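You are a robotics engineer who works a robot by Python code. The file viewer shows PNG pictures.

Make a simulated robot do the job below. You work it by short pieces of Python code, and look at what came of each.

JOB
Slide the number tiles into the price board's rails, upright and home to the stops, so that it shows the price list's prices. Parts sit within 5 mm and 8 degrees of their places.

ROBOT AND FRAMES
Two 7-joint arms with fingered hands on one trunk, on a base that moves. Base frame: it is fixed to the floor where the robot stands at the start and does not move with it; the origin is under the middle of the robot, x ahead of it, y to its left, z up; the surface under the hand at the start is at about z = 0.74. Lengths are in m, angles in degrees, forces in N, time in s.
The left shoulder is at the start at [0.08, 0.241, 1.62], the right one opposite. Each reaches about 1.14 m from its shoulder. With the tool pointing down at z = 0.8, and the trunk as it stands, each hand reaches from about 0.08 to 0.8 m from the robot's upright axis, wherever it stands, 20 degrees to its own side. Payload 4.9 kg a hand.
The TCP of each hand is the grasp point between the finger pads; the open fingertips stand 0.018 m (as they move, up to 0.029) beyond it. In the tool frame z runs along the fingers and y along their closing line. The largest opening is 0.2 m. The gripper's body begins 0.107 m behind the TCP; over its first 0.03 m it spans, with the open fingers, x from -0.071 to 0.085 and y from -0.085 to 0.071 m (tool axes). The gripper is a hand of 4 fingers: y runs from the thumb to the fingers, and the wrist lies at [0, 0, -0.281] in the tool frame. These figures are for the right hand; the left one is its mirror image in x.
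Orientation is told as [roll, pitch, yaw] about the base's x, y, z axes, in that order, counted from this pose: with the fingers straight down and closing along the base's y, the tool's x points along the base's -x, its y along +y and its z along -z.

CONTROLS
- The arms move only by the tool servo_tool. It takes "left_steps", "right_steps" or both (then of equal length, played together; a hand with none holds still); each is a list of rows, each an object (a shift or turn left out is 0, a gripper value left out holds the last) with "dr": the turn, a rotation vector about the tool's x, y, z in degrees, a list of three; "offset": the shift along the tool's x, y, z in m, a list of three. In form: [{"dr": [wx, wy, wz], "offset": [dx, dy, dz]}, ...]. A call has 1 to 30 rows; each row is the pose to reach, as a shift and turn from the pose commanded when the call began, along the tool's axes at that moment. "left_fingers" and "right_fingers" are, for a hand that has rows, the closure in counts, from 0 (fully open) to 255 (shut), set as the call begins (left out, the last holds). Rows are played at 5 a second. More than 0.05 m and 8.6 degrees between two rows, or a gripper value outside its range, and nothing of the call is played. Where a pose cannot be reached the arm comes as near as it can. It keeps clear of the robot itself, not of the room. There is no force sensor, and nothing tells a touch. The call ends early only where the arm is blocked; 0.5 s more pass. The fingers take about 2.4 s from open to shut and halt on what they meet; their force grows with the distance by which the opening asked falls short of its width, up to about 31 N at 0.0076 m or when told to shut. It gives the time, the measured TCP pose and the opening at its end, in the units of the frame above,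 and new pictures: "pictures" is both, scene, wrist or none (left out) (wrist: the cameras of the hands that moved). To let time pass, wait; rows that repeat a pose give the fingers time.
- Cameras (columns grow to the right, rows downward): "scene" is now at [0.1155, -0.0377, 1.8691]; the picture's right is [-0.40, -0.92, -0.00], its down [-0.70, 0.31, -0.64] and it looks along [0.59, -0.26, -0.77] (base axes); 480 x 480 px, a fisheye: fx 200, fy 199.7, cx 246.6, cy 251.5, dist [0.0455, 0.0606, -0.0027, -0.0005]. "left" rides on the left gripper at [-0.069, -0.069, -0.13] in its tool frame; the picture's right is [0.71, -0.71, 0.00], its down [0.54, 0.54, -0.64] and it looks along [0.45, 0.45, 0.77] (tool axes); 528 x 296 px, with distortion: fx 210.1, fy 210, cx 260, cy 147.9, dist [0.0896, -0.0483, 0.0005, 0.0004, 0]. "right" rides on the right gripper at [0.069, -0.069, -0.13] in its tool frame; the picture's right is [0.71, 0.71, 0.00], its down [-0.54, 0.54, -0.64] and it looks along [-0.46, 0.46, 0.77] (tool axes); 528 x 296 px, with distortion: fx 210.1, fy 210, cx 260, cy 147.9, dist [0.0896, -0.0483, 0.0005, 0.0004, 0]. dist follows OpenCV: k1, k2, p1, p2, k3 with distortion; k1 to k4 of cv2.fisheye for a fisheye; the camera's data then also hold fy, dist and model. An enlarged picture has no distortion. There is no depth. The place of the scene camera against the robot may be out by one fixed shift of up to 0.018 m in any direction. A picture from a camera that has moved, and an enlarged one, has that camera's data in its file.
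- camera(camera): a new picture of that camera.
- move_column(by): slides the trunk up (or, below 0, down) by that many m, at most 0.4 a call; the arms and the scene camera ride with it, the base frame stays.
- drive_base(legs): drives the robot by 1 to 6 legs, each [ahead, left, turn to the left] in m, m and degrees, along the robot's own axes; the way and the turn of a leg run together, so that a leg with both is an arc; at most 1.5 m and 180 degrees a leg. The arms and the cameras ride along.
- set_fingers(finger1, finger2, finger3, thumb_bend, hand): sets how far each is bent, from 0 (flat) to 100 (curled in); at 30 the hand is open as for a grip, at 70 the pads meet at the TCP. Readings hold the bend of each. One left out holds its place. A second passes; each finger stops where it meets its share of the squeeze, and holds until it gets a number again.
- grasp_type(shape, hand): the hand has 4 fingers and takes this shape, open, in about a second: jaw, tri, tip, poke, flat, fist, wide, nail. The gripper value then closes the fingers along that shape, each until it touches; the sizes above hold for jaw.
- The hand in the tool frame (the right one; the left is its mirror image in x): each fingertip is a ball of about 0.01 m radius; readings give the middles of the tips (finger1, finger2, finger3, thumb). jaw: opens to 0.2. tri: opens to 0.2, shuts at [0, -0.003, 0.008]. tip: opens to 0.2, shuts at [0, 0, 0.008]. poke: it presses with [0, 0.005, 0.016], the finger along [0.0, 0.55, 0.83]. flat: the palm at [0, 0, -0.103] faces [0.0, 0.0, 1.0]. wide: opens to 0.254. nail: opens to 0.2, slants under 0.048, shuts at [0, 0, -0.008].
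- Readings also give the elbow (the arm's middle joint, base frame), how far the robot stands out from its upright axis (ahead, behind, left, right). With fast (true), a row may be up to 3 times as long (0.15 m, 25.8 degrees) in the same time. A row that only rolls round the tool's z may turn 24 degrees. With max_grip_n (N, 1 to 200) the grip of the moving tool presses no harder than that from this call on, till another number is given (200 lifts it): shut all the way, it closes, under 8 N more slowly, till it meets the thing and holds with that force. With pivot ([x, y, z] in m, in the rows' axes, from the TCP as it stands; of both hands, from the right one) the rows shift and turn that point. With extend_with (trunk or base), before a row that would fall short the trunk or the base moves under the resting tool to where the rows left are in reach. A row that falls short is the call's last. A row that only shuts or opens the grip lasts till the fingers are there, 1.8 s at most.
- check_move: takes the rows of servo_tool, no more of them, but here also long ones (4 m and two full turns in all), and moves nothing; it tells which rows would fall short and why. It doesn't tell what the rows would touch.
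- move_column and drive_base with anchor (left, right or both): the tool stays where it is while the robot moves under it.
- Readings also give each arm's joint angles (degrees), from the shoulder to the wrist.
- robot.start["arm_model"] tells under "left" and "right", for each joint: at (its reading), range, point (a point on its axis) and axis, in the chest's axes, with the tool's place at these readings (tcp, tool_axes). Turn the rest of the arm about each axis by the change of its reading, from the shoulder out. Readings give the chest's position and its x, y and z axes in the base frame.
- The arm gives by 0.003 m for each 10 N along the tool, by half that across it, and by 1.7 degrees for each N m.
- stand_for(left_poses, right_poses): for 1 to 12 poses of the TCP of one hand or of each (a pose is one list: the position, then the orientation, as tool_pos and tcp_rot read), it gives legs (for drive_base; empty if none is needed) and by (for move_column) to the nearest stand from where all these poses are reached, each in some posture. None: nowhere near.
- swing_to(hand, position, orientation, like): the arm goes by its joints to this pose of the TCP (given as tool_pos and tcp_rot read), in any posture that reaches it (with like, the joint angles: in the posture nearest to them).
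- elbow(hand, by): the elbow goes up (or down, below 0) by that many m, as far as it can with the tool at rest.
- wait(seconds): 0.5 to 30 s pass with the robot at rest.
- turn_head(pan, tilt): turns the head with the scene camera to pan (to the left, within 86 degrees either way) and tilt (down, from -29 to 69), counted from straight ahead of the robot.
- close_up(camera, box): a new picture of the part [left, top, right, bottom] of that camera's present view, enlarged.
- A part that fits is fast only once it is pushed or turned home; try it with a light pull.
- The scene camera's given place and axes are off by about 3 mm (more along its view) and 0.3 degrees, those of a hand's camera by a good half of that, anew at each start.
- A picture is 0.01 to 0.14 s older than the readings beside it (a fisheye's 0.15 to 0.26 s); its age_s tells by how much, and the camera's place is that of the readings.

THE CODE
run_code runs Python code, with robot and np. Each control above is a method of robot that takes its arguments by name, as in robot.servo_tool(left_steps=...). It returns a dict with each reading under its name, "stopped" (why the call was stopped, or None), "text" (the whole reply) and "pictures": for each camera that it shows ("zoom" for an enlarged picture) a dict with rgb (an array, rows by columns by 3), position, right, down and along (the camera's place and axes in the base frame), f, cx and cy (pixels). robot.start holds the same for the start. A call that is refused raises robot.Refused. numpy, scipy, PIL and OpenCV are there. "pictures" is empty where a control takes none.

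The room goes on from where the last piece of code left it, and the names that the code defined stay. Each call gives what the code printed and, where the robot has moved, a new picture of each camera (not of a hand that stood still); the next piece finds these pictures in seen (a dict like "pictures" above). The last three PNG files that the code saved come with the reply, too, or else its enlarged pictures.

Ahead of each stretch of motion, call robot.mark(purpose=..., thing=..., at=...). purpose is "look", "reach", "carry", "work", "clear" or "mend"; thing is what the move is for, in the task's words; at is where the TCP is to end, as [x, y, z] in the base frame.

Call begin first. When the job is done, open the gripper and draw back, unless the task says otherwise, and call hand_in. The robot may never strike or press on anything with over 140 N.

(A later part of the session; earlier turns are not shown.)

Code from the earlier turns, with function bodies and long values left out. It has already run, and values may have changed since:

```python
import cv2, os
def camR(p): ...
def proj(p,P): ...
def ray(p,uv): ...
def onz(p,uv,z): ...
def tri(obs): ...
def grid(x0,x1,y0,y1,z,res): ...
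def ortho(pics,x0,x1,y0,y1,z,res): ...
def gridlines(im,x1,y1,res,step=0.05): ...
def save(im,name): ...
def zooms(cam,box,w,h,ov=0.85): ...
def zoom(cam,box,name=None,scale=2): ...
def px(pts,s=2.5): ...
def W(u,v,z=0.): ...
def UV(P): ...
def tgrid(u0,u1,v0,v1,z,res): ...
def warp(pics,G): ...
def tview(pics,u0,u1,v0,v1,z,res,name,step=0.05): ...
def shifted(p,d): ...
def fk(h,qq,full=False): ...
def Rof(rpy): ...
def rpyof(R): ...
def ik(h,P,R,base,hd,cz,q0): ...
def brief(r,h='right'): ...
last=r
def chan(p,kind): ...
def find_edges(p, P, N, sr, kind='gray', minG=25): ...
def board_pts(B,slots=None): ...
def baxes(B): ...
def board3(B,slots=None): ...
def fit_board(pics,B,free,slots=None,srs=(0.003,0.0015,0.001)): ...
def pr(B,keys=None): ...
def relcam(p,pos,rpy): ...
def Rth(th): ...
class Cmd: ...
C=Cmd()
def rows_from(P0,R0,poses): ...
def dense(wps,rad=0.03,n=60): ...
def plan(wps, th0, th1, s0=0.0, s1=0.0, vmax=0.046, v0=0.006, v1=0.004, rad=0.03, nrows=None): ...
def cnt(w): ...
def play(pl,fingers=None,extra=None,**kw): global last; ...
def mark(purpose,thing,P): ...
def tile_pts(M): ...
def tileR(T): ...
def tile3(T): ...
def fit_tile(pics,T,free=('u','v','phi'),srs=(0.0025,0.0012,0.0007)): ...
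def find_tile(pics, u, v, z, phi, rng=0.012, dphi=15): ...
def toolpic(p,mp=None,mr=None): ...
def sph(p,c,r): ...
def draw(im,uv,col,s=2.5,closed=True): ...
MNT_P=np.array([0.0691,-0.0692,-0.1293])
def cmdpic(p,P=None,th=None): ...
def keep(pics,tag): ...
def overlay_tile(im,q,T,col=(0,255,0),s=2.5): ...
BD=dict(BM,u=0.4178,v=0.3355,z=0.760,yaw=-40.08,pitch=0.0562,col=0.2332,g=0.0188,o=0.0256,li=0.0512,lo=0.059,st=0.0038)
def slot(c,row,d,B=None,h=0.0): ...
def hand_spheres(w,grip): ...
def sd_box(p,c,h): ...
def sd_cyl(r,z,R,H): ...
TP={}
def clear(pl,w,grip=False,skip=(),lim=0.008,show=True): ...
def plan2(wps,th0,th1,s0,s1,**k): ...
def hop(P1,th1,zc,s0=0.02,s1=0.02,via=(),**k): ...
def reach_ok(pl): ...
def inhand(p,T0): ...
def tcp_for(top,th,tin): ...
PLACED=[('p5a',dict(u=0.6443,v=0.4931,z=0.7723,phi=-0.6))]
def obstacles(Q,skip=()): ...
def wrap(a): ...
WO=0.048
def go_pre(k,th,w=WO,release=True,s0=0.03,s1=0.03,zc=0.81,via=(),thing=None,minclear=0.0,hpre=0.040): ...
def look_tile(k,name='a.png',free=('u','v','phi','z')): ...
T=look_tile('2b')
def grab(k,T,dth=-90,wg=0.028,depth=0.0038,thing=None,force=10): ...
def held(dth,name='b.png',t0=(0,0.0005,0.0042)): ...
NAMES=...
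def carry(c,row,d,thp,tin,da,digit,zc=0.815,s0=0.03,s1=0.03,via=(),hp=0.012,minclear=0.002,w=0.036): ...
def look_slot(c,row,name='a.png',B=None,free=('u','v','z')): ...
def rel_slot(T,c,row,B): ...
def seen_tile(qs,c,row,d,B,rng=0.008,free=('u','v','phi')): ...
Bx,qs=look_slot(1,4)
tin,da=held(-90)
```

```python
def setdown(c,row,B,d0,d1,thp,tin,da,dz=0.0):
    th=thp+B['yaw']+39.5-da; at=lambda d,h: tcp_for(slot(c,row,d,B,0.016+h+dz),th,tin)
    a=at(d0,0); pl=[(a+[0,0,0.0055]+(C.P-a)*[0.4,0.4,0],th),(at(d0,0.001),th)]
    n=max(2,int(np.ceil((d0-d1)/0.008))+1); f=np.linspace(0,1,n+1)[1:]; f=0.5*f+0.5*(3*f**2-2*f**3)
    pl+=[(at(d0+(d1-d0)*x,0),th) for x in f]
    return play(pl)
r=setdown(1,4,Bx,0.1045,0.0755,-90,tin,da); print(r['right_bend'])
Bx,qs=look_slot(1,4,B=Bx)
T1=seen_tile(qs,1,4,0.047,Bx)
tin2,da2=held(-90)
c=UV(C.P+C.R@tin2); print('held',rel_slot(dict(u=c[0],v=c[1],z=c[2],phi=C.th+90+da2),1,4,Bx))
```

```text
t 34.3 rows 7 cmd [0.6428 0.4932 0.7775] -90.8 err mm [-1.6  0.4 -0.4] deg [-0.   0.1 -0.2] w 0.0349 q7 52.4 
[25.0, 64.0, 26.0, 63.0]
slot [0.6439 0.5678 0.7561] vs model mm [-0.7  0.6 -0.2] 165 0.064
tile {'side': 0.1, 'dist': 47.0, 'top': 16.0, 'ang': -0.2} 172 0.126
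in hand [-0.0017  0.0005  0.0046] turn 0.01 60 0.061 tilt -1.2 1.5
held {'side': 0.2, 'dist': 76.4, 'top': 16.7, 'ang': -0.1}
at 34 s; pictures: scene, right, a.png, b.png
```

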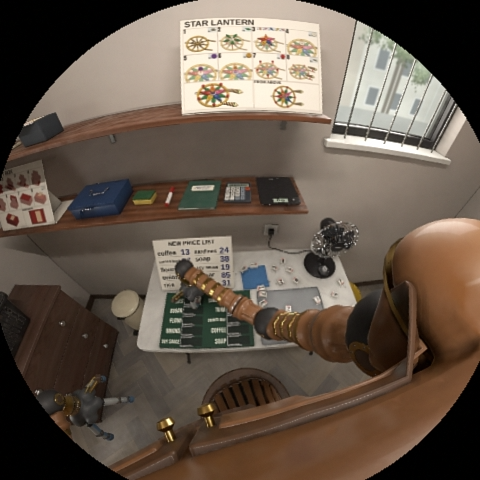

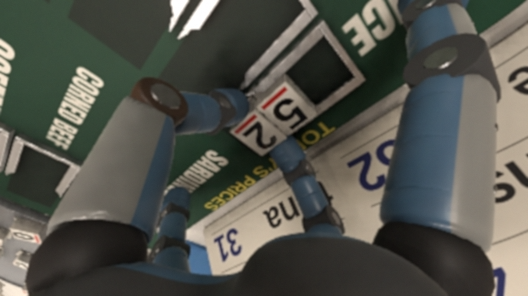

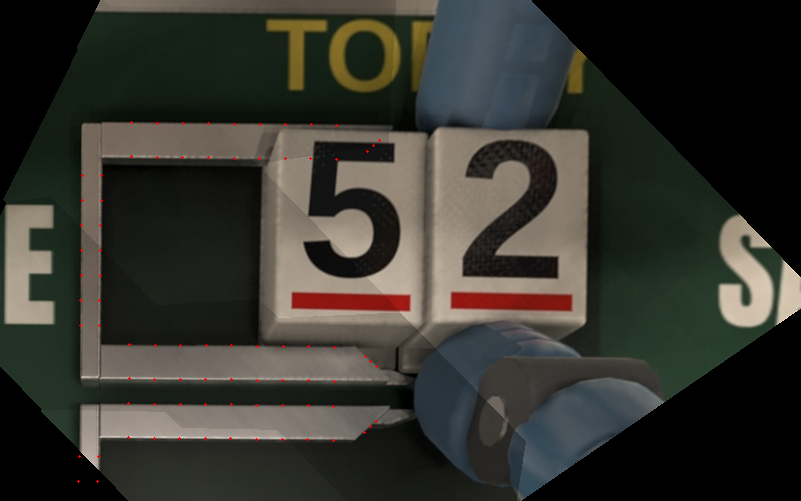

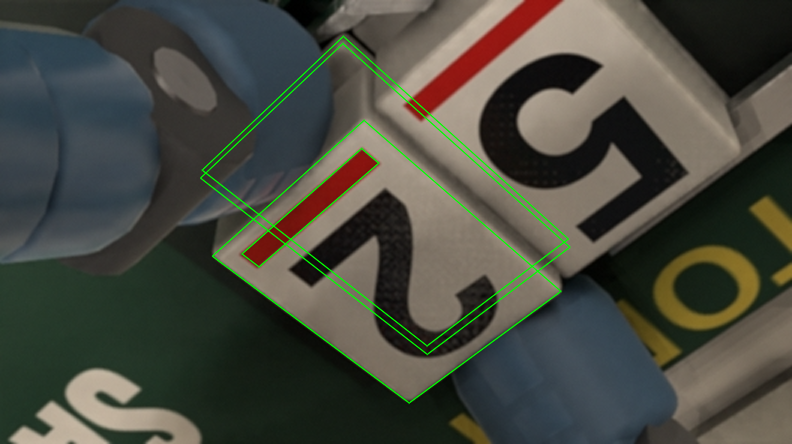

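```python
def push_home(c,row,B,thp,dback=0.106,dend=0.0665,hz=0.0205):
    th=thp+B['yaw']+39.5; at=lambda d: tcp_for(slot(c,row,d,B,hz),th,np.array([0,0.0003,0]))
    mark('work','push the tiles for %s home'%NAMES[c,row],at(dend))
    p0=C.P.copy(); a=at(dback)
    pl=[(p0,C.th)]+[(p0+(a-p0)*f,th) for f in (0.15,0.6,1.0)]
    r=play(pl,fingers=cnt(0.046)); print(r['right_bend'])
    ds=[dback,dback-0.001]+list(dback-0.001+(dend-dback+0.001)*np.array([0.12,0.35,0.6,0.8,0.93,1.0]))
    r=play([(at(d),th) for d in ds],fingers=cnt(0.006)); print(r['right_bend'],r['right_fingertips'])
def check_home(c,row,B,name='a.png'):
    Bx,qs=look_slot(c,row,name,B=B)
    T1=seen_tile(qs,c,row,0.0145,Bx,rng=0.006); T2=seen_tile(qs,c,row,0.043,Bx,rng=0.006)
    return Bx,T1,T2
push_home(1,4,Bx,-90)
Bx,T1,T2=check_home(1,4,Bx)
```

```text
t 36.4 rows 4 cmd [0.6424 0.4618 0.7766] -90.7 err mm [-0.7  1.6  0.7] deg [ 0.2  0.1 -0.3] w 0.0461 q7 49.4 
[0.0, 61.0, 0.0, 61.0]
t 39.7 rows 8 cmd [0.6429 0.5013 0.7766] -90.7 err mm [-0.7 -0.2  0.1] deg [ 0.3  0.3 -0.3] w 0.0068 q7 52.9 
[0.0, 69.0, 0.0, 69.0] [[0.1452, 0.0, -0.013], [-0.0001, 0.0137, 0.008], [-0.1454, 0.0003, -0.0123], [-0.0003, -0.013, 0.0086]]
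slot [0.6435 0.5676 0.7559] vs model mm [-1.1  0.3 -0.4] 146 0.073
tile {'side': 0.3, 'dist': 13.8, 'top': 16.0, 'ang': 1.3} 177 0.144
tile {'side': 0.4, 'dist': 42.4, 'top': 16.0, 'ang': -0.0} 159 0.08
at 40 s; pictures: scene, right, a.png
```

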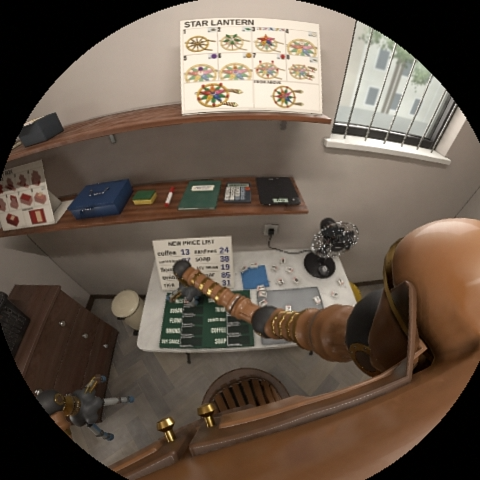

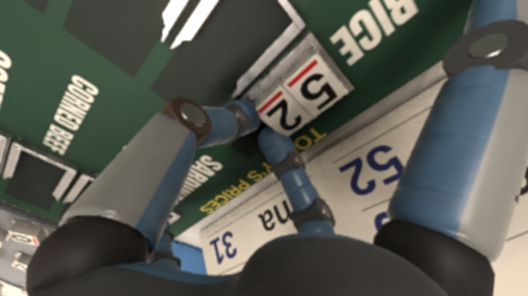

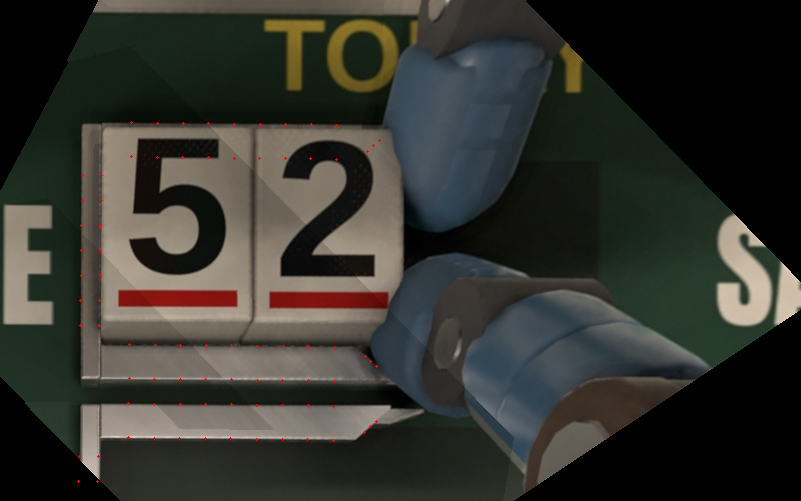

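```python
def record(c,row,n=2):
    global PLACED
    PLACED=[p for p in PLACED if not p[0].startswith('s%d%d'%(c,row)) and p[0]!='p5a']
    for i,d in enumerate((0.014,0.0425) if n==2 else (0.074,)):
        s=UV(slot(c,row,d,h=0.016)); PLACED.append(('s%d%d_%d'%(c,row,i),dict(u=s[0],v=s[1],z=s[2],phi=-0.6)))
record(1,4)
BD.update(u=0.4166,v=0.3368,z=0.7618)
Bv=baxes(BD)[1]
pl=[(C.P-Bv*0.004+[0,0,0.002],C.th),(C.P-Bv*0.010+[0,0,0.012],C.th),(C.P-Bv*0.02+[0,0,0.022],C.th)]
mark('clear','rice tiles',pl[-1][0]); play(pl)
go_pre('4a',-90.4,release=False,s0=0.01)
T=look_tile('4a')
```

```text
t 40.8 rows 3 cmd [0.6427 0.4813 0.7986] -90.7 err mm [-1.8  2.5 -0.1] deg [ 0.1 -0.1 -0.3] w 0.0068 q7 51.3 
rows 15 clear 0.0258
t 44.8 rows 15 cmd [0.5001 0.0794 0.798 ] -90.4 err mm [-1.5  0.1 -0.8] deg [-0.   0.1 -0. ] w 0.047 q7 3.1 
[0.0, 61.0, 0.0, 60.0] [[0.1452, 0.0, -0.013], [0.0004, 0.0326, 0.0072], [-0.1454, 0.0003, -0.0123], [-0.0001, -0.0339, 0.0079]]
4a fixed z {'u': 0.5003, 'v': 0.0799, 'z': 0.758, 'phi': -0.0456} 57 0.132 | free {'u': 0.5007, 'v': 0.0795, 'z': 0.7569, 'phi': 0.079} 57 0.071
at 45 s; pictures: scene, right, a.png
```

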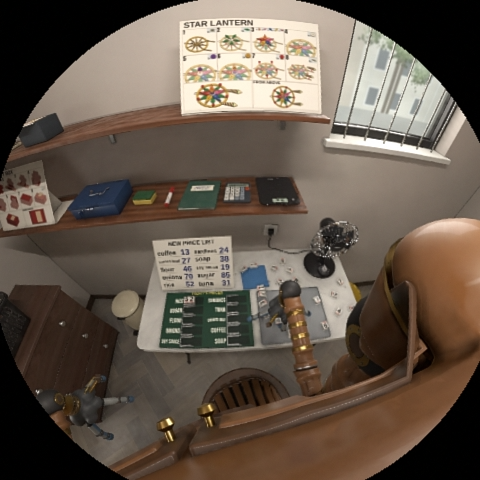

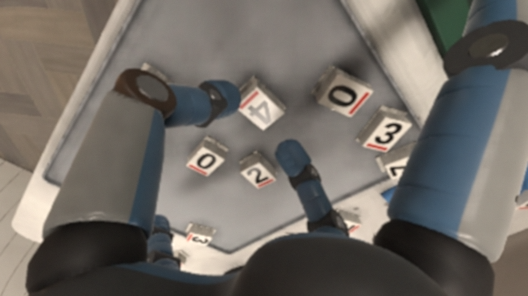

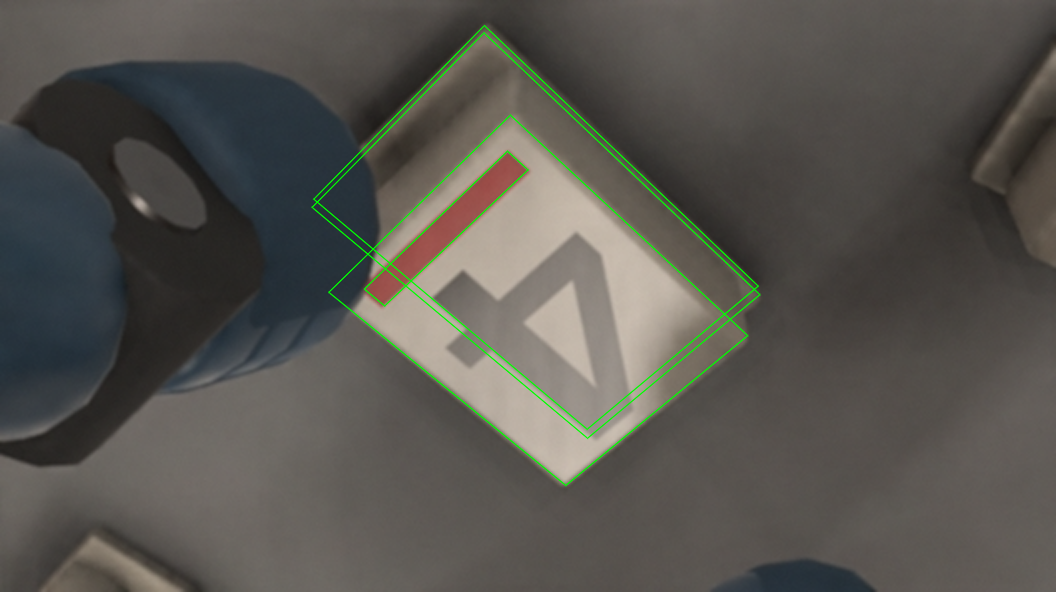

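```python
Zrim=zooms('right',[320,0,450,190],124,70); keep(Zrim,'rim'); Zrim=[cmdpic(p) for p in Zrim]
def grab(k,T,dth=-90,depth=0.003,thing=None):
    global last
    th=C.th+wrap(T['phi']+dth-C.th); g=W(T['u'],T['v'],T['z'])-Rth(th)@[0,0.0003,depth]
    pl=plan([C.P,g+[0,0,0.02],g],C.th,th,s1=0.02,rad=0.01)
    m,bad=clear(pl,last['right_gripper_width'],False,skip=(k,),lim=0.003)
    mark('reach',thing or 'number tile '+k[0],g)
    play(pl); pinch(); TP.pop(k)
def pinch():
    global last
    r=robot.set_fingers(finger1=0,finger2=70,finger3=0,thumb_bend=70,hand='right'); last=r
    print('t',r['time'],'w',r['right_gripper_width'],r['right_bend'],r['right_fingertips'],r['stopped'])
T['z']=0.7575
grab('4a',T)
tin,da=held(-90)
```

```text
t 45.9 rows 4 cmd [0.5004 0.0795 0.7605] -89.9 err mm [-1.4  0.9  3.4] deg [-0.1  0.2  0.1] w 0.0477 q7 2.8 
t 46.9 w 0.1393 [0.0, 62.0, 2.0, 62.0] [[0.1497, -0.0007, -0.0174], [-0.0002, 0.0302, 0.0079], [-0.1407, 0.0003, -0.0099], [-0.0004, -0.0297, 0.0089]] None
in hand [-0.0003  0.0014  0.0057] turn -0.34 60 0.145 tilt 2.6 -2.1
at 47 s; pictures: scene, right, b.png
```

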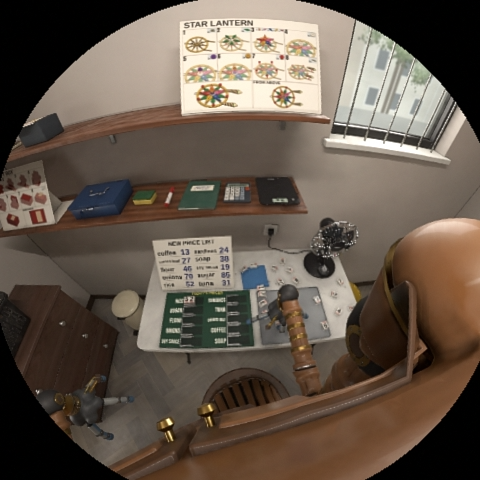

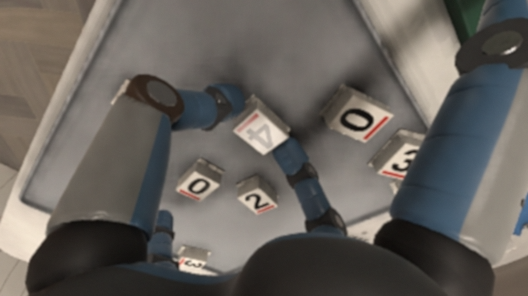

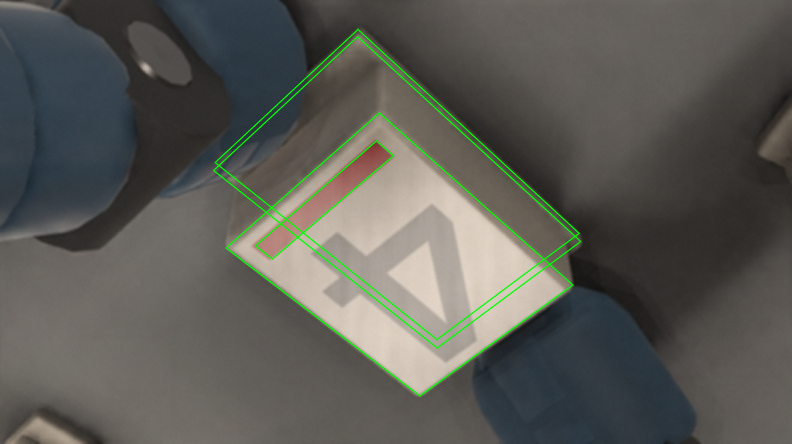

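```python
P=C.P+[0,0,0.0035]
mark('mend','number tile 4',P)
r=play([(P,C.th),(P,C.th)]); print(r['right_bend'],r['right_fingertips'])
tin,da=held(-90)
```

```text
t 47.8 rows 2 cmd [0.5004 0.0795 0.764 ] -89.9 err mm [-2.7  1.6 -0.3] deg [0.  0.2 0. ] w 0.1392 q7 2.8 
[0.0, 62.0, 0.0, 63.0] [[0.1497, -0.0007, -0.0174], [-0.0002, 0.0302, 0.0079], [-0.1406, 0.0004, -0.01], [0.0, -0.0283, 0.009]]
in hand [-0.0003  0.0013  0.0067] turn -0.5 60 0.165 tilt 2.6 -2.0
at 48 s; pictures: scene, b.png
```

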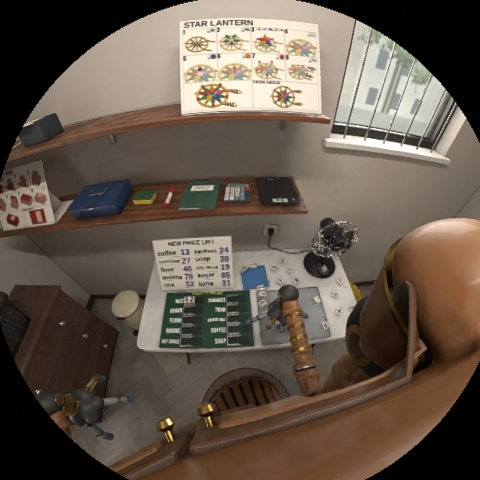

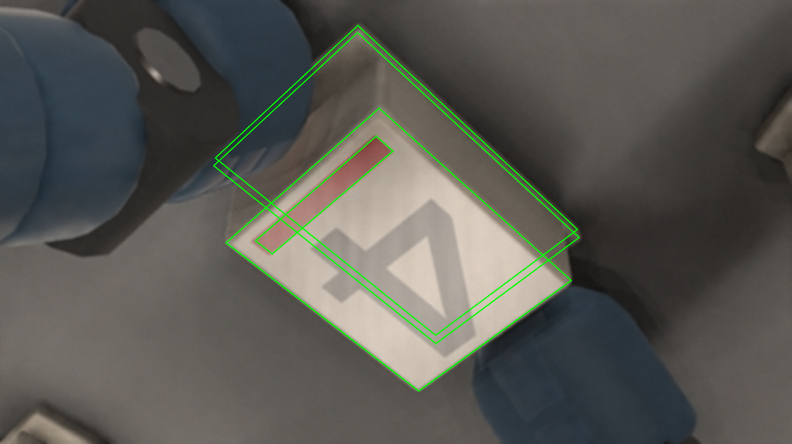

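```python
pinch()
tin,da=held(-90)
print(last['text'])
```

```text
t 48.8 w 0.1388 [0.0, 62.0, 0.0, 66.0] [[0.1497, -0.0007, -0.0174], [0.0006, 0.0289, 0.01], [-0.1406, 0.0004, -0.01], [-0.0004, -0.0213, 0.01]] None
in hand [-0.0027  0.007   0.0124] turn 0.55 43 0.04 tilt 2.5 -1.6
time: 48.8
left_tool_pos: [0.605, 0.5717, 0.9024]
left_tcp_rot: [-0.1, 0.1, -20.0]
left_gripper_width: 0.2
left_shape: jaw
left_bend: [30.0, 30.0, 30.0, 30.0]
left_fingertips: [[-0.1103, 0.0001, 0.0085], [0.0001, 0.1104, 0.0085], [0.1102, 0.0006, 0.0088], [-0.0005, -0.1095, 0.0082]]
left_joint angles: [-27.4, -43.1, 53.5, 130.9, 33.8, -99.9, 79.3]
left_elbow: [0.1956, 0.6141, 1.1485]
right_tool_pos: [0.4354, -0.2554, 0.7649]
right_tcp_rot: [-0.1, -0.1, -129.4]
right_gripper_width: 0.1388
right_shape: fingers
right_bend: [0.0, 62.0, 0.0, 66.0]
right_fingertips: [[0.1497, -0.0007, -0.0174], [0.0006, 0.0289, 0.01], [-0.1406, 0.0004, -0.01], [-0.0004, -0.0213, 0.01]]
right_joint angles: [15.0, -20.4, 1.9, 114.7, 0.6, -94.3, 2.8]
right_elbow: [0.1051, -0.0085, 1.0565]
trunk travel left (down, up): [-0.508, 0.332]
robot x, y, heading: [0.2096, 0.1802, -19.8]
stands out: [0.442, 0.3, 0.624, 0.479]
chest position: [0.2066, 0.1813, 1.4884]
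chest axes: [[0.9404, -0.3401, -0.0003], [0.3401, 0.9404, -0.001], [0.0007, 0.0009, 1.0]]
head pan, tilt: [-23.7, 49.9]
at 49 s; pictures: scene, b.png
```

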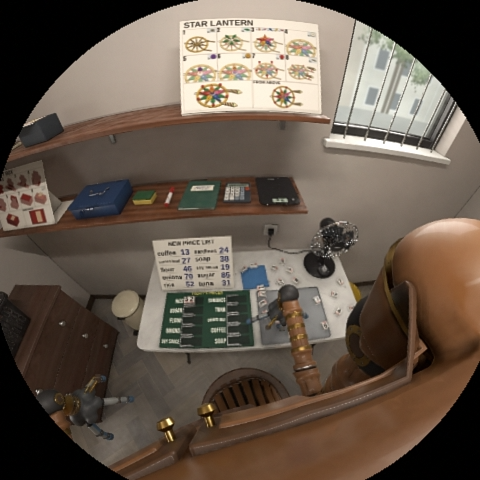

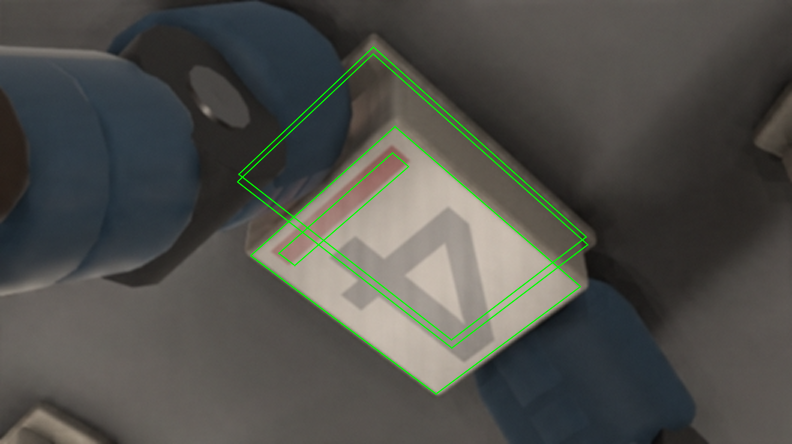

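```python
def held(dth,name='b.png',z0=0.005,T0=None):
    tips=np.array(last['right_fingertips']); t0=np.array([0,(tips[1,1]+tips[3,1])/2,z0])
    Z=zoom('right',[195,90,325,163]); q=cmdpic(Z); c=UV(C.P+C.R@t0)
    best=None
    for Ti in (find_tile([q],c[0],c[1],c[2],C.th-dth,rng=0.005,dphi=6),dict(u=c[0],v=c[1],z=c[2],phi=C.th-dth)):
        T1,n,e=fit_tile([q],Ti); T2,n2,e2=fit_tile([q],T1,('u','v','phi','z'),srs=(0.0012,0.0007))
        if best is None or n2/(e2+0.1)>best[0]: best=(n2/(e2+0.1),T2,n2,e2)
    _,T2,n2,e2=best; T3,n3,e3=fit_tile([q],T2,('u','v','phi','z','rx','ry'),srs=(0.0012,0.0007))
    t=C.R.T@(W(T2['u'],T2['v'],T2['z'])-C.P); da=wrap(T2['phi']+dth-C.th)
    print('in hand',t.round(4),'tips mid',round(t0[1],4),'turn',round(da,2),n2,round(e2,3),'tilt',round(T3['rx'],1),round(T3['ry'],1))
    im=cv2.resize(Z['rgb'],None,fx=1.5,fy=1.5,interpolation=cv2.INTER_CUBIC); overlay_tile(im,q,T2,s=1.5)
    if name: save(im,name)
    return t,da
tin,da=held(-90)
```

```text
in hand [-0.0001  0.0045  0.008 ] tips mid 0.0038 turn 0.57 56 0.175 tilt 2.6 -1.7
at 49 s; pictures: b.png
```

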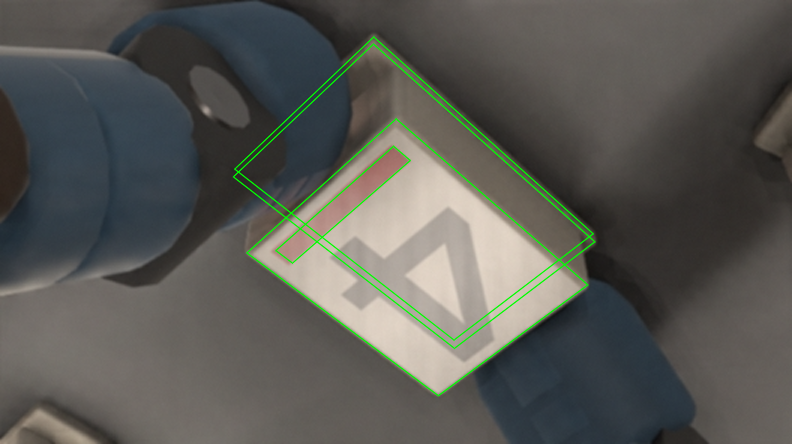

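```python
tin=np.array([0.0005,0.0038,0.0065]); da=0.3
carry(1,2,0.082,-90,tin,da,'4')
Bx,qs=look_slot(1,2)
tin,da=held(-90); print(last['right_fingertips'])
```

```text
rows 15 clear 0.0176
t 52.7 rows 15 cmd [0.5269 0.4863 0.7906] -91.0 err mm [-1.1 -0.2 -1. ] deg [ 0.  -0.1 -0.2] w 0.1388 q7 58.1 
[0.0, 61.0, 0.0, 66.0]
slot [0.5319 0.5687 0.7566] vs model mm [ 0.3 -0.1  0.5] 242 0.073
in hand [0.0002 0.005  0.0079] tips mid 0.004 turn 1.2 60 0.172 tilt -0.5 2.0
[[0.1497, -0.0007, -0.0174], [-0.0003, 0.0293, 0.0104], [-0.1406, 0.0004, -0.01], [-0.0004, -0.0213, 0.01]]
at 53 s; pictures: scene, right, a.png, b.png
```

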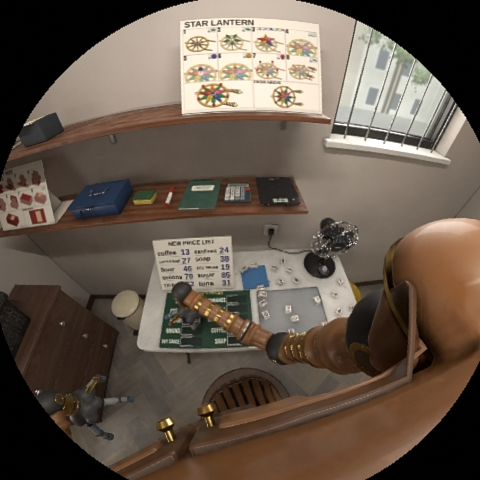

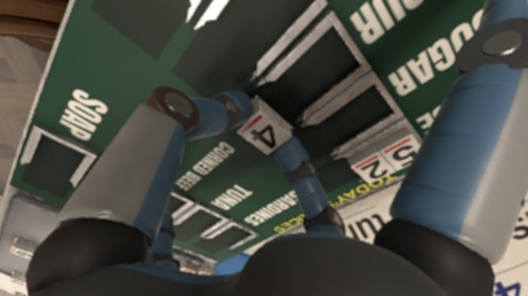

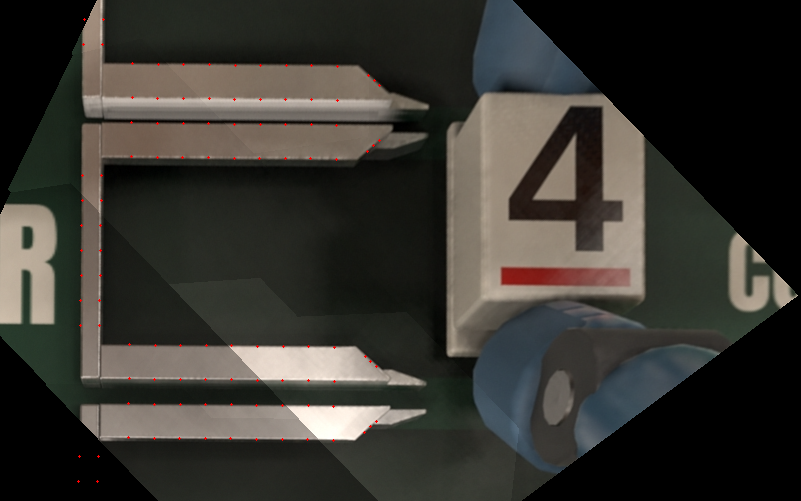

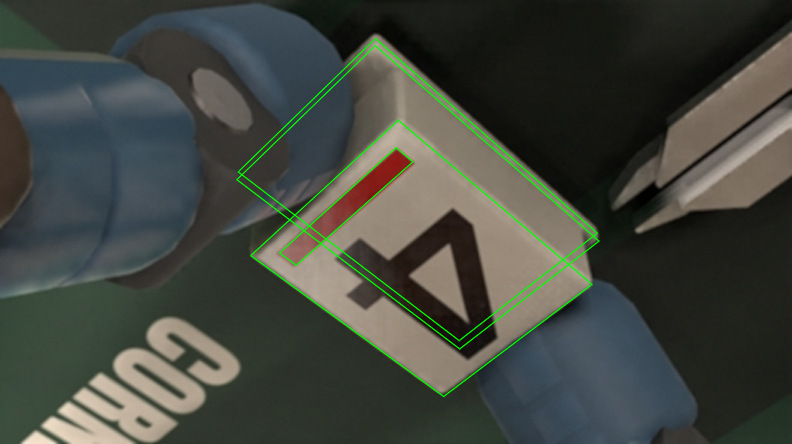

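```python
tin=np.array([0.0004,0.0047,0.0075]); da=1.0
r=setdown(1,2,Bx,0.080,0.0745,-90,tin,da)
def release(f2=59,tb=61):
    global last
    mark('clear','let go of the tile',C.P)
    r=robot.set_fingers(finger2=f2,thumb_bend=tb,hand='right'); last=r; print('t',r['time'],r['right_bend'],r['right_fingertips'])
release(58,61)
Bx,qs=look_slot(1,2,B=Bx); T1=seen_tile(qs,1,2,0.074,Bx)
```

```text
t 53.8 rows 4 cmd [0.5263 0.4939 0.7801] -91.7 err mm [-2.8  0.6  1.1] deg [-0.1  0.2  0.1] w 0.1388 q7 59.6 
t 55.1 [0.0, 58.0, 0.0, 61.0] [[0.1497, -0.0007, -0.0174], [-0.0001, 0.0377, 0.0102], [-0.1406, 0.0004, -0.01], [-0.0003, -0.0325, 0.0074]]
slot [0.532  0.5683 0.7559] vs model mm [ 0.4 -0.4 -0.2] 227 0.068
tile {'side': -2.0, 'dist': 75.5, 'top': 16.0, 'ang': -3.8} 106 0.103
at 55 s; pictures: scene, right, a.png
```

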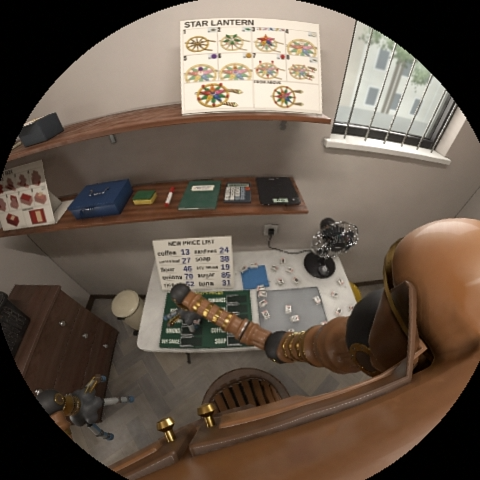

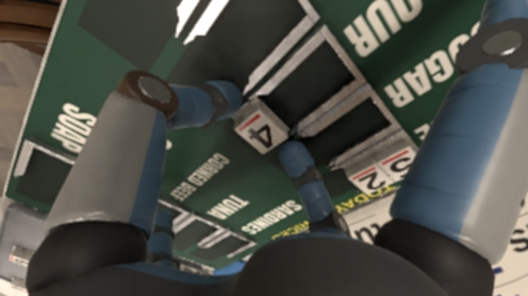

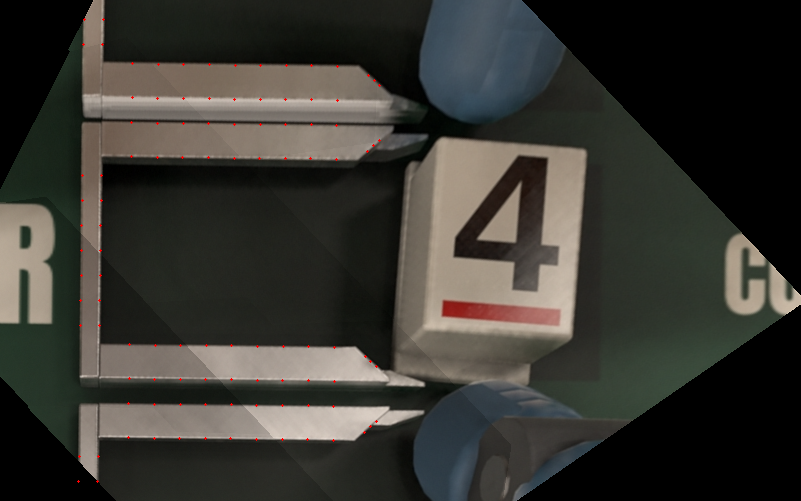

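```python
_hs0=hand_spheres
def hand_spheres(w,grip):
    S,nm=_hs0(w,grip); S=S.copy()
    for i,n in enumerate(nm):
        if n=='tip': S[i,1]=np.sign(S[i,1])*(w/2+0.0125); S[i,3]=0.0125
        if n=='side': S[i,3]=0.0125
    return S,nm
record(1,2,1)
go_pre('6a',-90.5,w=0.045,release=False,s0=0.02); print(last['right_shape'])
T=look_tile('6a')
Z=zooms('right',[170,0,330,140],124,70); qs=[cmdpic(p) for p in Z]
_=tview(qs,0.36,0.47,-0.03,0.10,0.746,0.00015,'b.png',0.01)
```

```text
rows 16 clear 0.0237
t 59.5 rows 16 cmd [0.4292 0.0238 0.798 ] -90.5 err mm [-1.2  0.7  1.4] deg [ 0.1  0.2 -0.3] w 0.0457 q7 0.1 
[0.0, 61.0, 0.0, 61.0] [[0.1458, -0.0001, -0.0128], [-0.0006, 0.0322, 0.0078], [-0.146, 0.0001, -0.0127], [-0.0006, -0.0323, 0.0079]]
tip
6a fixed z {'u': 0.4292, 'v': 0.0239, 'z': 0.758, 'phi': 0.2122} 55 0.118 | free {'u': 0.4295, 'v': 0.0236, 'z': 0.7571, 'phi': 0.3486} 55 0.06
at 59 s; pictures: scene, right, a.png, b.png
```

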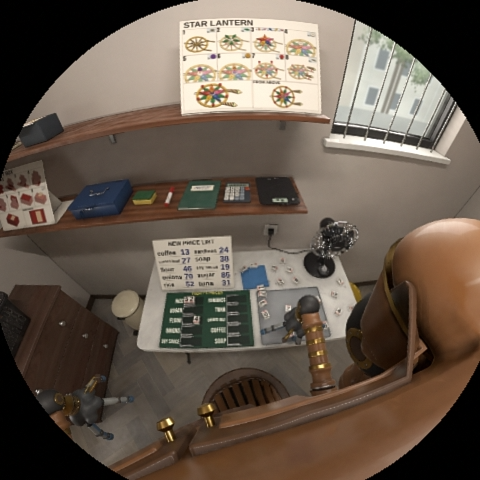

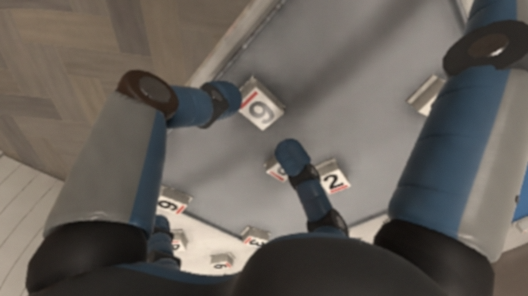

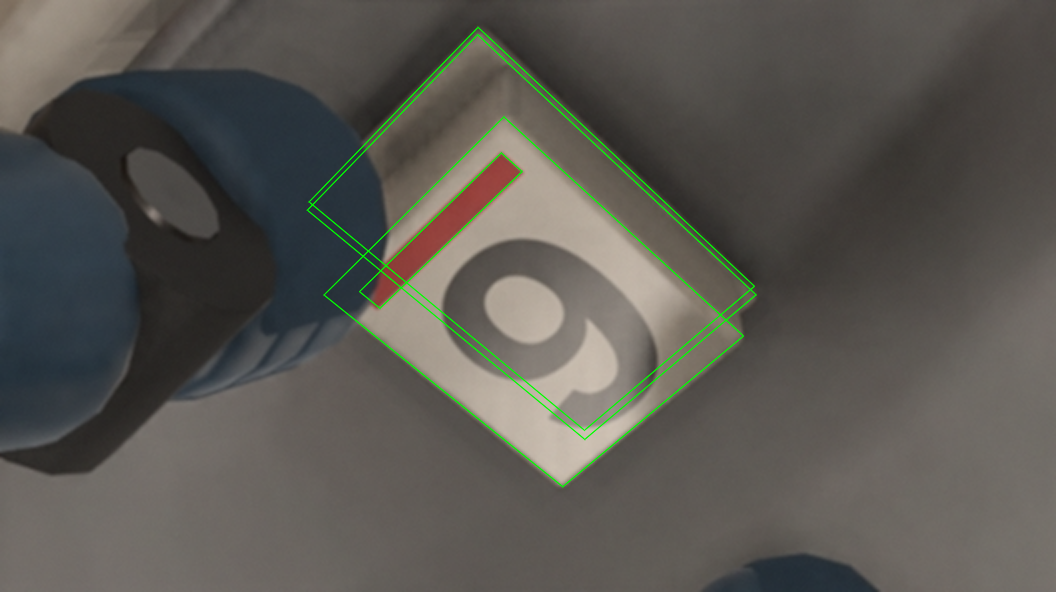

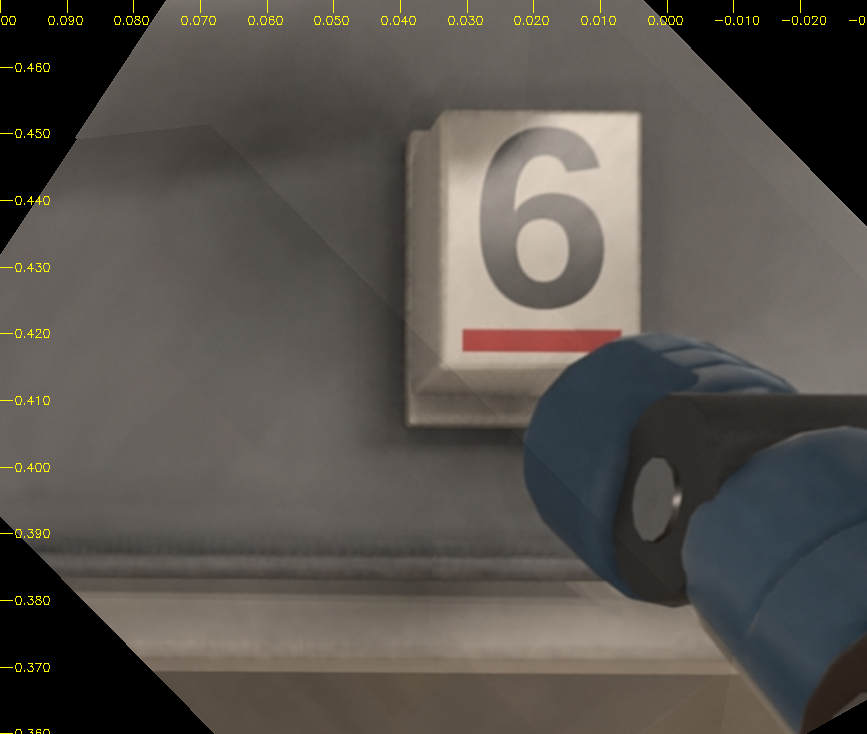

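```python
def grab(k,T,dth=-90,depth=0.0055,shift=(0,0),thing=None):
    th=C.th+wrap(T['phi']+dth-C.th); g=W(T['u']+shift[0],T['v']+shift[1],T['z'])-Rth(th)@[0,0.0003,depth]
    pl=plan([C.P,g+[0,0,0.02],g],C.th,th,s1=0.02,rad=0.01)
    m,bad=clear(pl,last['right_gripper_width'],False,skip=(k,),lim=0.003)
    mark('reach',thing or 'number tile '+k[0],g)
    play(pl); pinch(); TP.pop(k)
def pinch():
    r=play([(C.P.copy(),C.th)],fingers=cnt(0.026),max_grip_n=10); print(r['right_bend'],r['right_fingertips'])
    if not 0.031<r['right_gripper_width']<0.0375: raise RuntimeError('odd width')
def okhold(tin,da):
    if abs(tin[0])>0.004 or abs(tin[1])>0.003 or not 0.002<tin[2]<0.008 or abs(da)>4: raise RuntimeError('odd hold')
grab('6a',T,shift=(0.001,0))
tin,da=held(-90,'c.png'); okhold(tin,da)
carry(1,2,0.110,-90,tin,da,'6')
Bx,qs=look_slot(1,2); T1=seen_tile(qs,1,2,0.075,Bx); tin,da=held(-90)
```

```text
near: {'rim': (-0.003, 'tip', 3.0)}
t 60.7 rows 4 cmd [0.4302 0.0236 0.7626] -89.7 err mm [-1.6 -0.   0.5] deg [-0.   0.1  0.1] w 0.0457 q7 -0.8 
t 62.0 rows 1 cmd [0.4302 0.0236 0.7626] -89.7 err mm [-1.9 -0.4  0.2] deg [-0.   0.1 -0.2] w 0.0346 q7 -0.9 
[12.0, 64.0, 12.0, 63.0] [[0.135, 0.0002, -0.0048], [0.0, 0.0248, 0.0074], [-0.1359, -0.0007, -0.0063], [-0.0001, -0.024, 0.0071]]
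in hand [-0.      0.001   0.0058] tips mid 0.0004 turn -0.31 60 0.178 tilt 2.4 -1.5
rows 16 clear 0.014
t 66.3 rows 16 cmd [0.5294 0.4587 0.7899] -90.3 err mm [-1.1  1.7 -0.1] deg [ 0.2 -0.2 -0.1] w 0.0343 q7 53.5 
[25.0, 64.0, 26.0, 63.0]
slot [0.5317 0.5681 0.7555] vs model mm [ 0.1 -0.6 -0.6] 179 0.062
tile {'side': -1.7, 'dist': 73.9, 'top': 16.0, 'ang': -3.7} 106 0.03
in hand [0.0012 0.0005 0.0037] tips mid 0.0004 turn -0.85 56 0.106 tilt -0.7 0.3
at 66 s; pictures: scene, right, c.png, a.png, b.png
```

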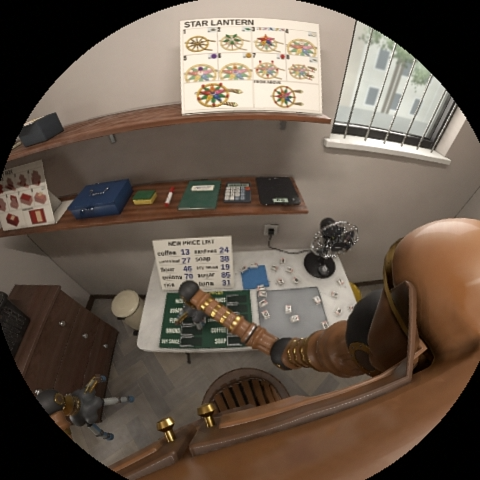

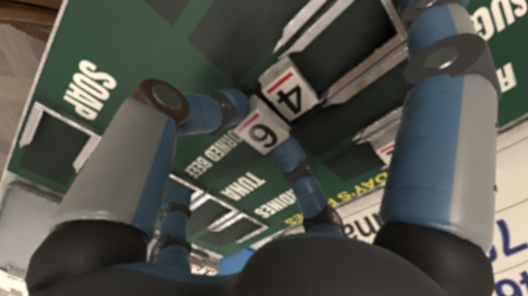

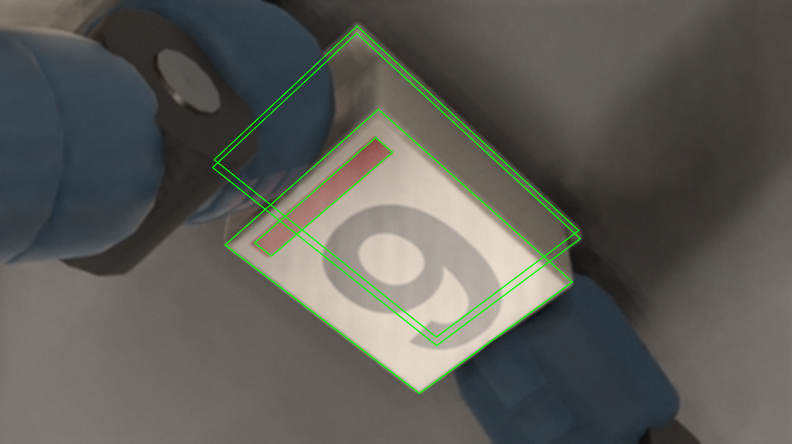

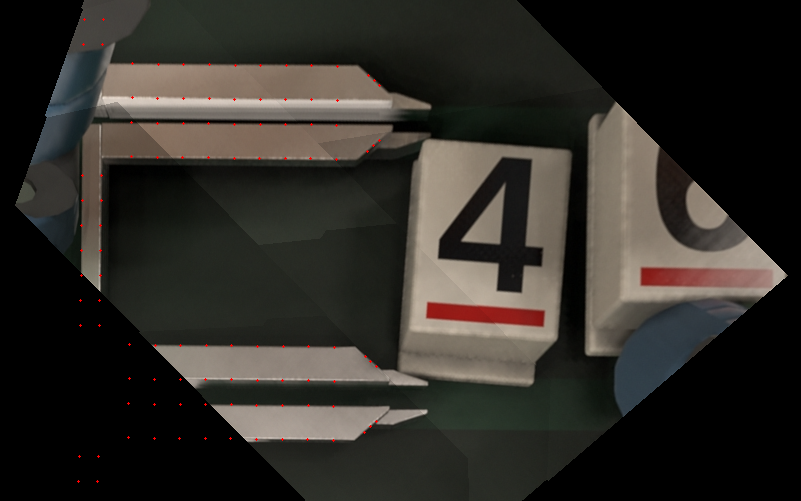

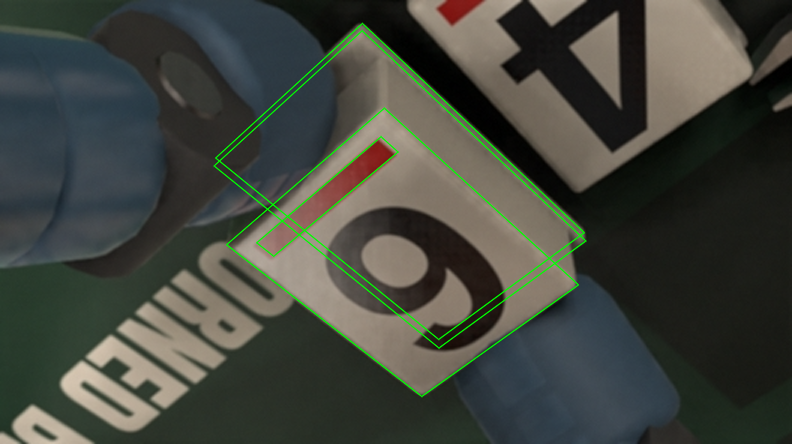

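```python
def fixz(tin,z=0.005):
    # slide the estimate along the line of sight to the known grip height, half weight
    d=tin-MNT_P; zz=0.5*(z+tin[2]); return MNT_P+d*(zz-MNT_P[2])/d[2]
tin=fixz(tin,0.006); Bx['z']+=0.0003
r=setdown(1,2,Bx,0.1055,0.075,-90,tin,-0.6)
Bx,qs=look_slot(1,2,B=Bx)
T1=seen_tile(qs,1,2,0.047,Bx)
tin2,da2=held(-90)
c=UV(C.P+C.R@tin2); print('held',rel_slot(dict(u=c[0],v=c[1],z=c[2],phi=C.th+90+da2),1,2,Bx))
```

```text
t 68.2 rows 7 cmd [0.5298 0.4924 0.7767] -90.1 err mm [-1.7  0.   0. ] deg [0.1 0.2 0.2] w 0.0342 q7 56.9 
slot [0.532  0.5689 0.7555] vs model mm [ 0.4  0.2 -0.6] 186 0.079
tile {'side': -0.3, 'dist': 46.8, 'top': 16.0, 'ang': 0.3} 173 0.124
in hand [0.0009 0.0007 0.0037] tips mid 0.0002 turn -0.42 60 0.098 tilt -1.6 1.0
held {'side': -0.7, 'dist': 75.5, 'top': 17.4, 'ang': 0.2}
at 68 s; pictures: scene, right, a.png, b.png
```

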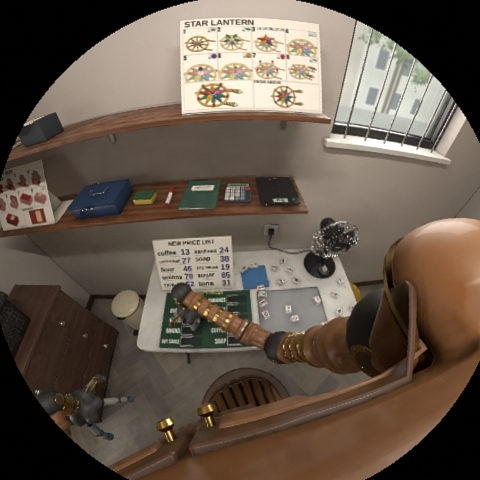

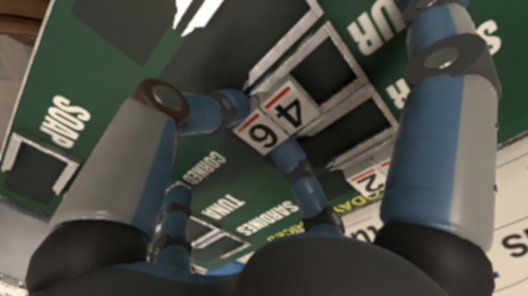

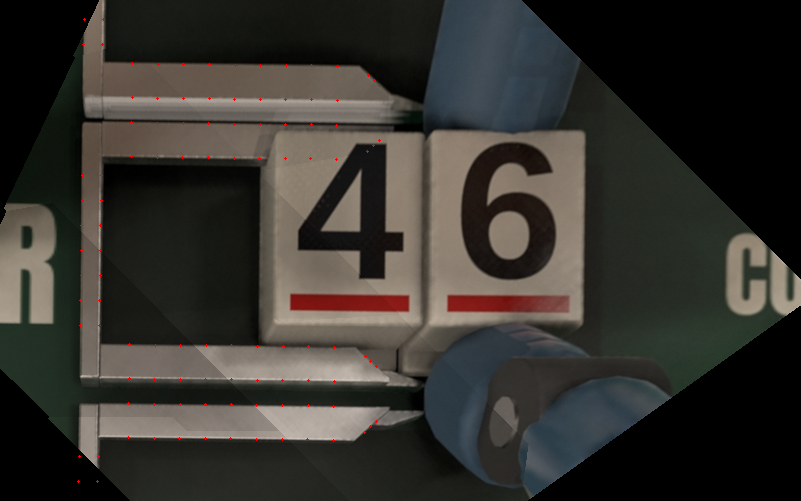

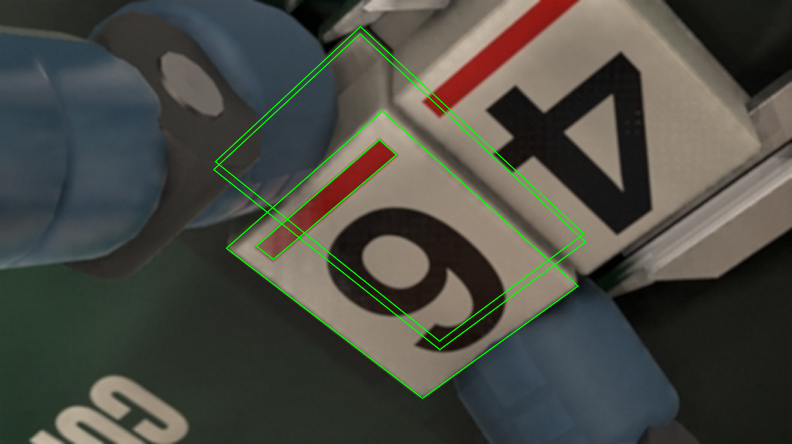

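```python
def push_home(c,row,B,thp,dback=0.108,dend=0.0665,hz=0.0218):
    th=thp+B['yaw']+39.5; at=lambda d,h=0: tcp_for(slot(c,row,d,B,hz+h),th,np.array([0,0.0003,0]))
    mark('work','push the tiles for %s home'%NAMES[c,row],at(dend))
    p0=C.P.copy(); a=at(dback)
    pl=[(p0,C.th)]+[(p0+(a-p0)*f,th) for f in (0.15,0.6,1.0)]
    r=play(pl,fingers=cnt(0.046))
    ds=[dback,dback-0.001]+list(dback-0.001+(dend-dback+0.001)*np.array([0.12,0.35,0.6,0.8,0.93,1.0]))
    r=play([(at(d),th) for d in ds],fingers=cnt(0.006))
def retreat(thing):
    Bv=baxes(BD)[1]
    pl=[(C.P-Bv*0.004+[0,0,0.002],C.th),(C.P-Bv*0.012+[0,0,0.012],C.th),(C.P-Bv*0.024+[0,0,0.024],C.th)]
    mark('clear',thing,pl[-1][0]); play(pl)
push_home(1,2,Bx,-90)
Bx,T1,T2=check_home(1,2,Bx); record(1,2)
```

```text
t 70.2 rows 4 cmd [0.5305 0.4609 0.7773] -90.7 err mm [-1.4  0.8  0.2] deg [ 0.2  0.1 -0. ] w 0.0468 q7 53.9 
t 73.2 rows 8 cmd [0.531  0.5024 0.7773] -90.7 err mm [-3.7  0.4  1.5] deg [-0.   0.3 -0.2] w 0.0063 q7 58.8 
slot [0.5327 0.5685 0.7556] vs model mm [ 1.  -0.2 -0.5] 179 0.062
tile {'side': 0.3, 'dist': 14.0, 'top': 16.0, 'ang': 0.0} 176 0.107
tile {'side': -0.1, 'dist': 42.6, 'top': 16.0, 'ang': -0.4} 160 0.089
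at 73 s; pictures: scene, right, a.png
```

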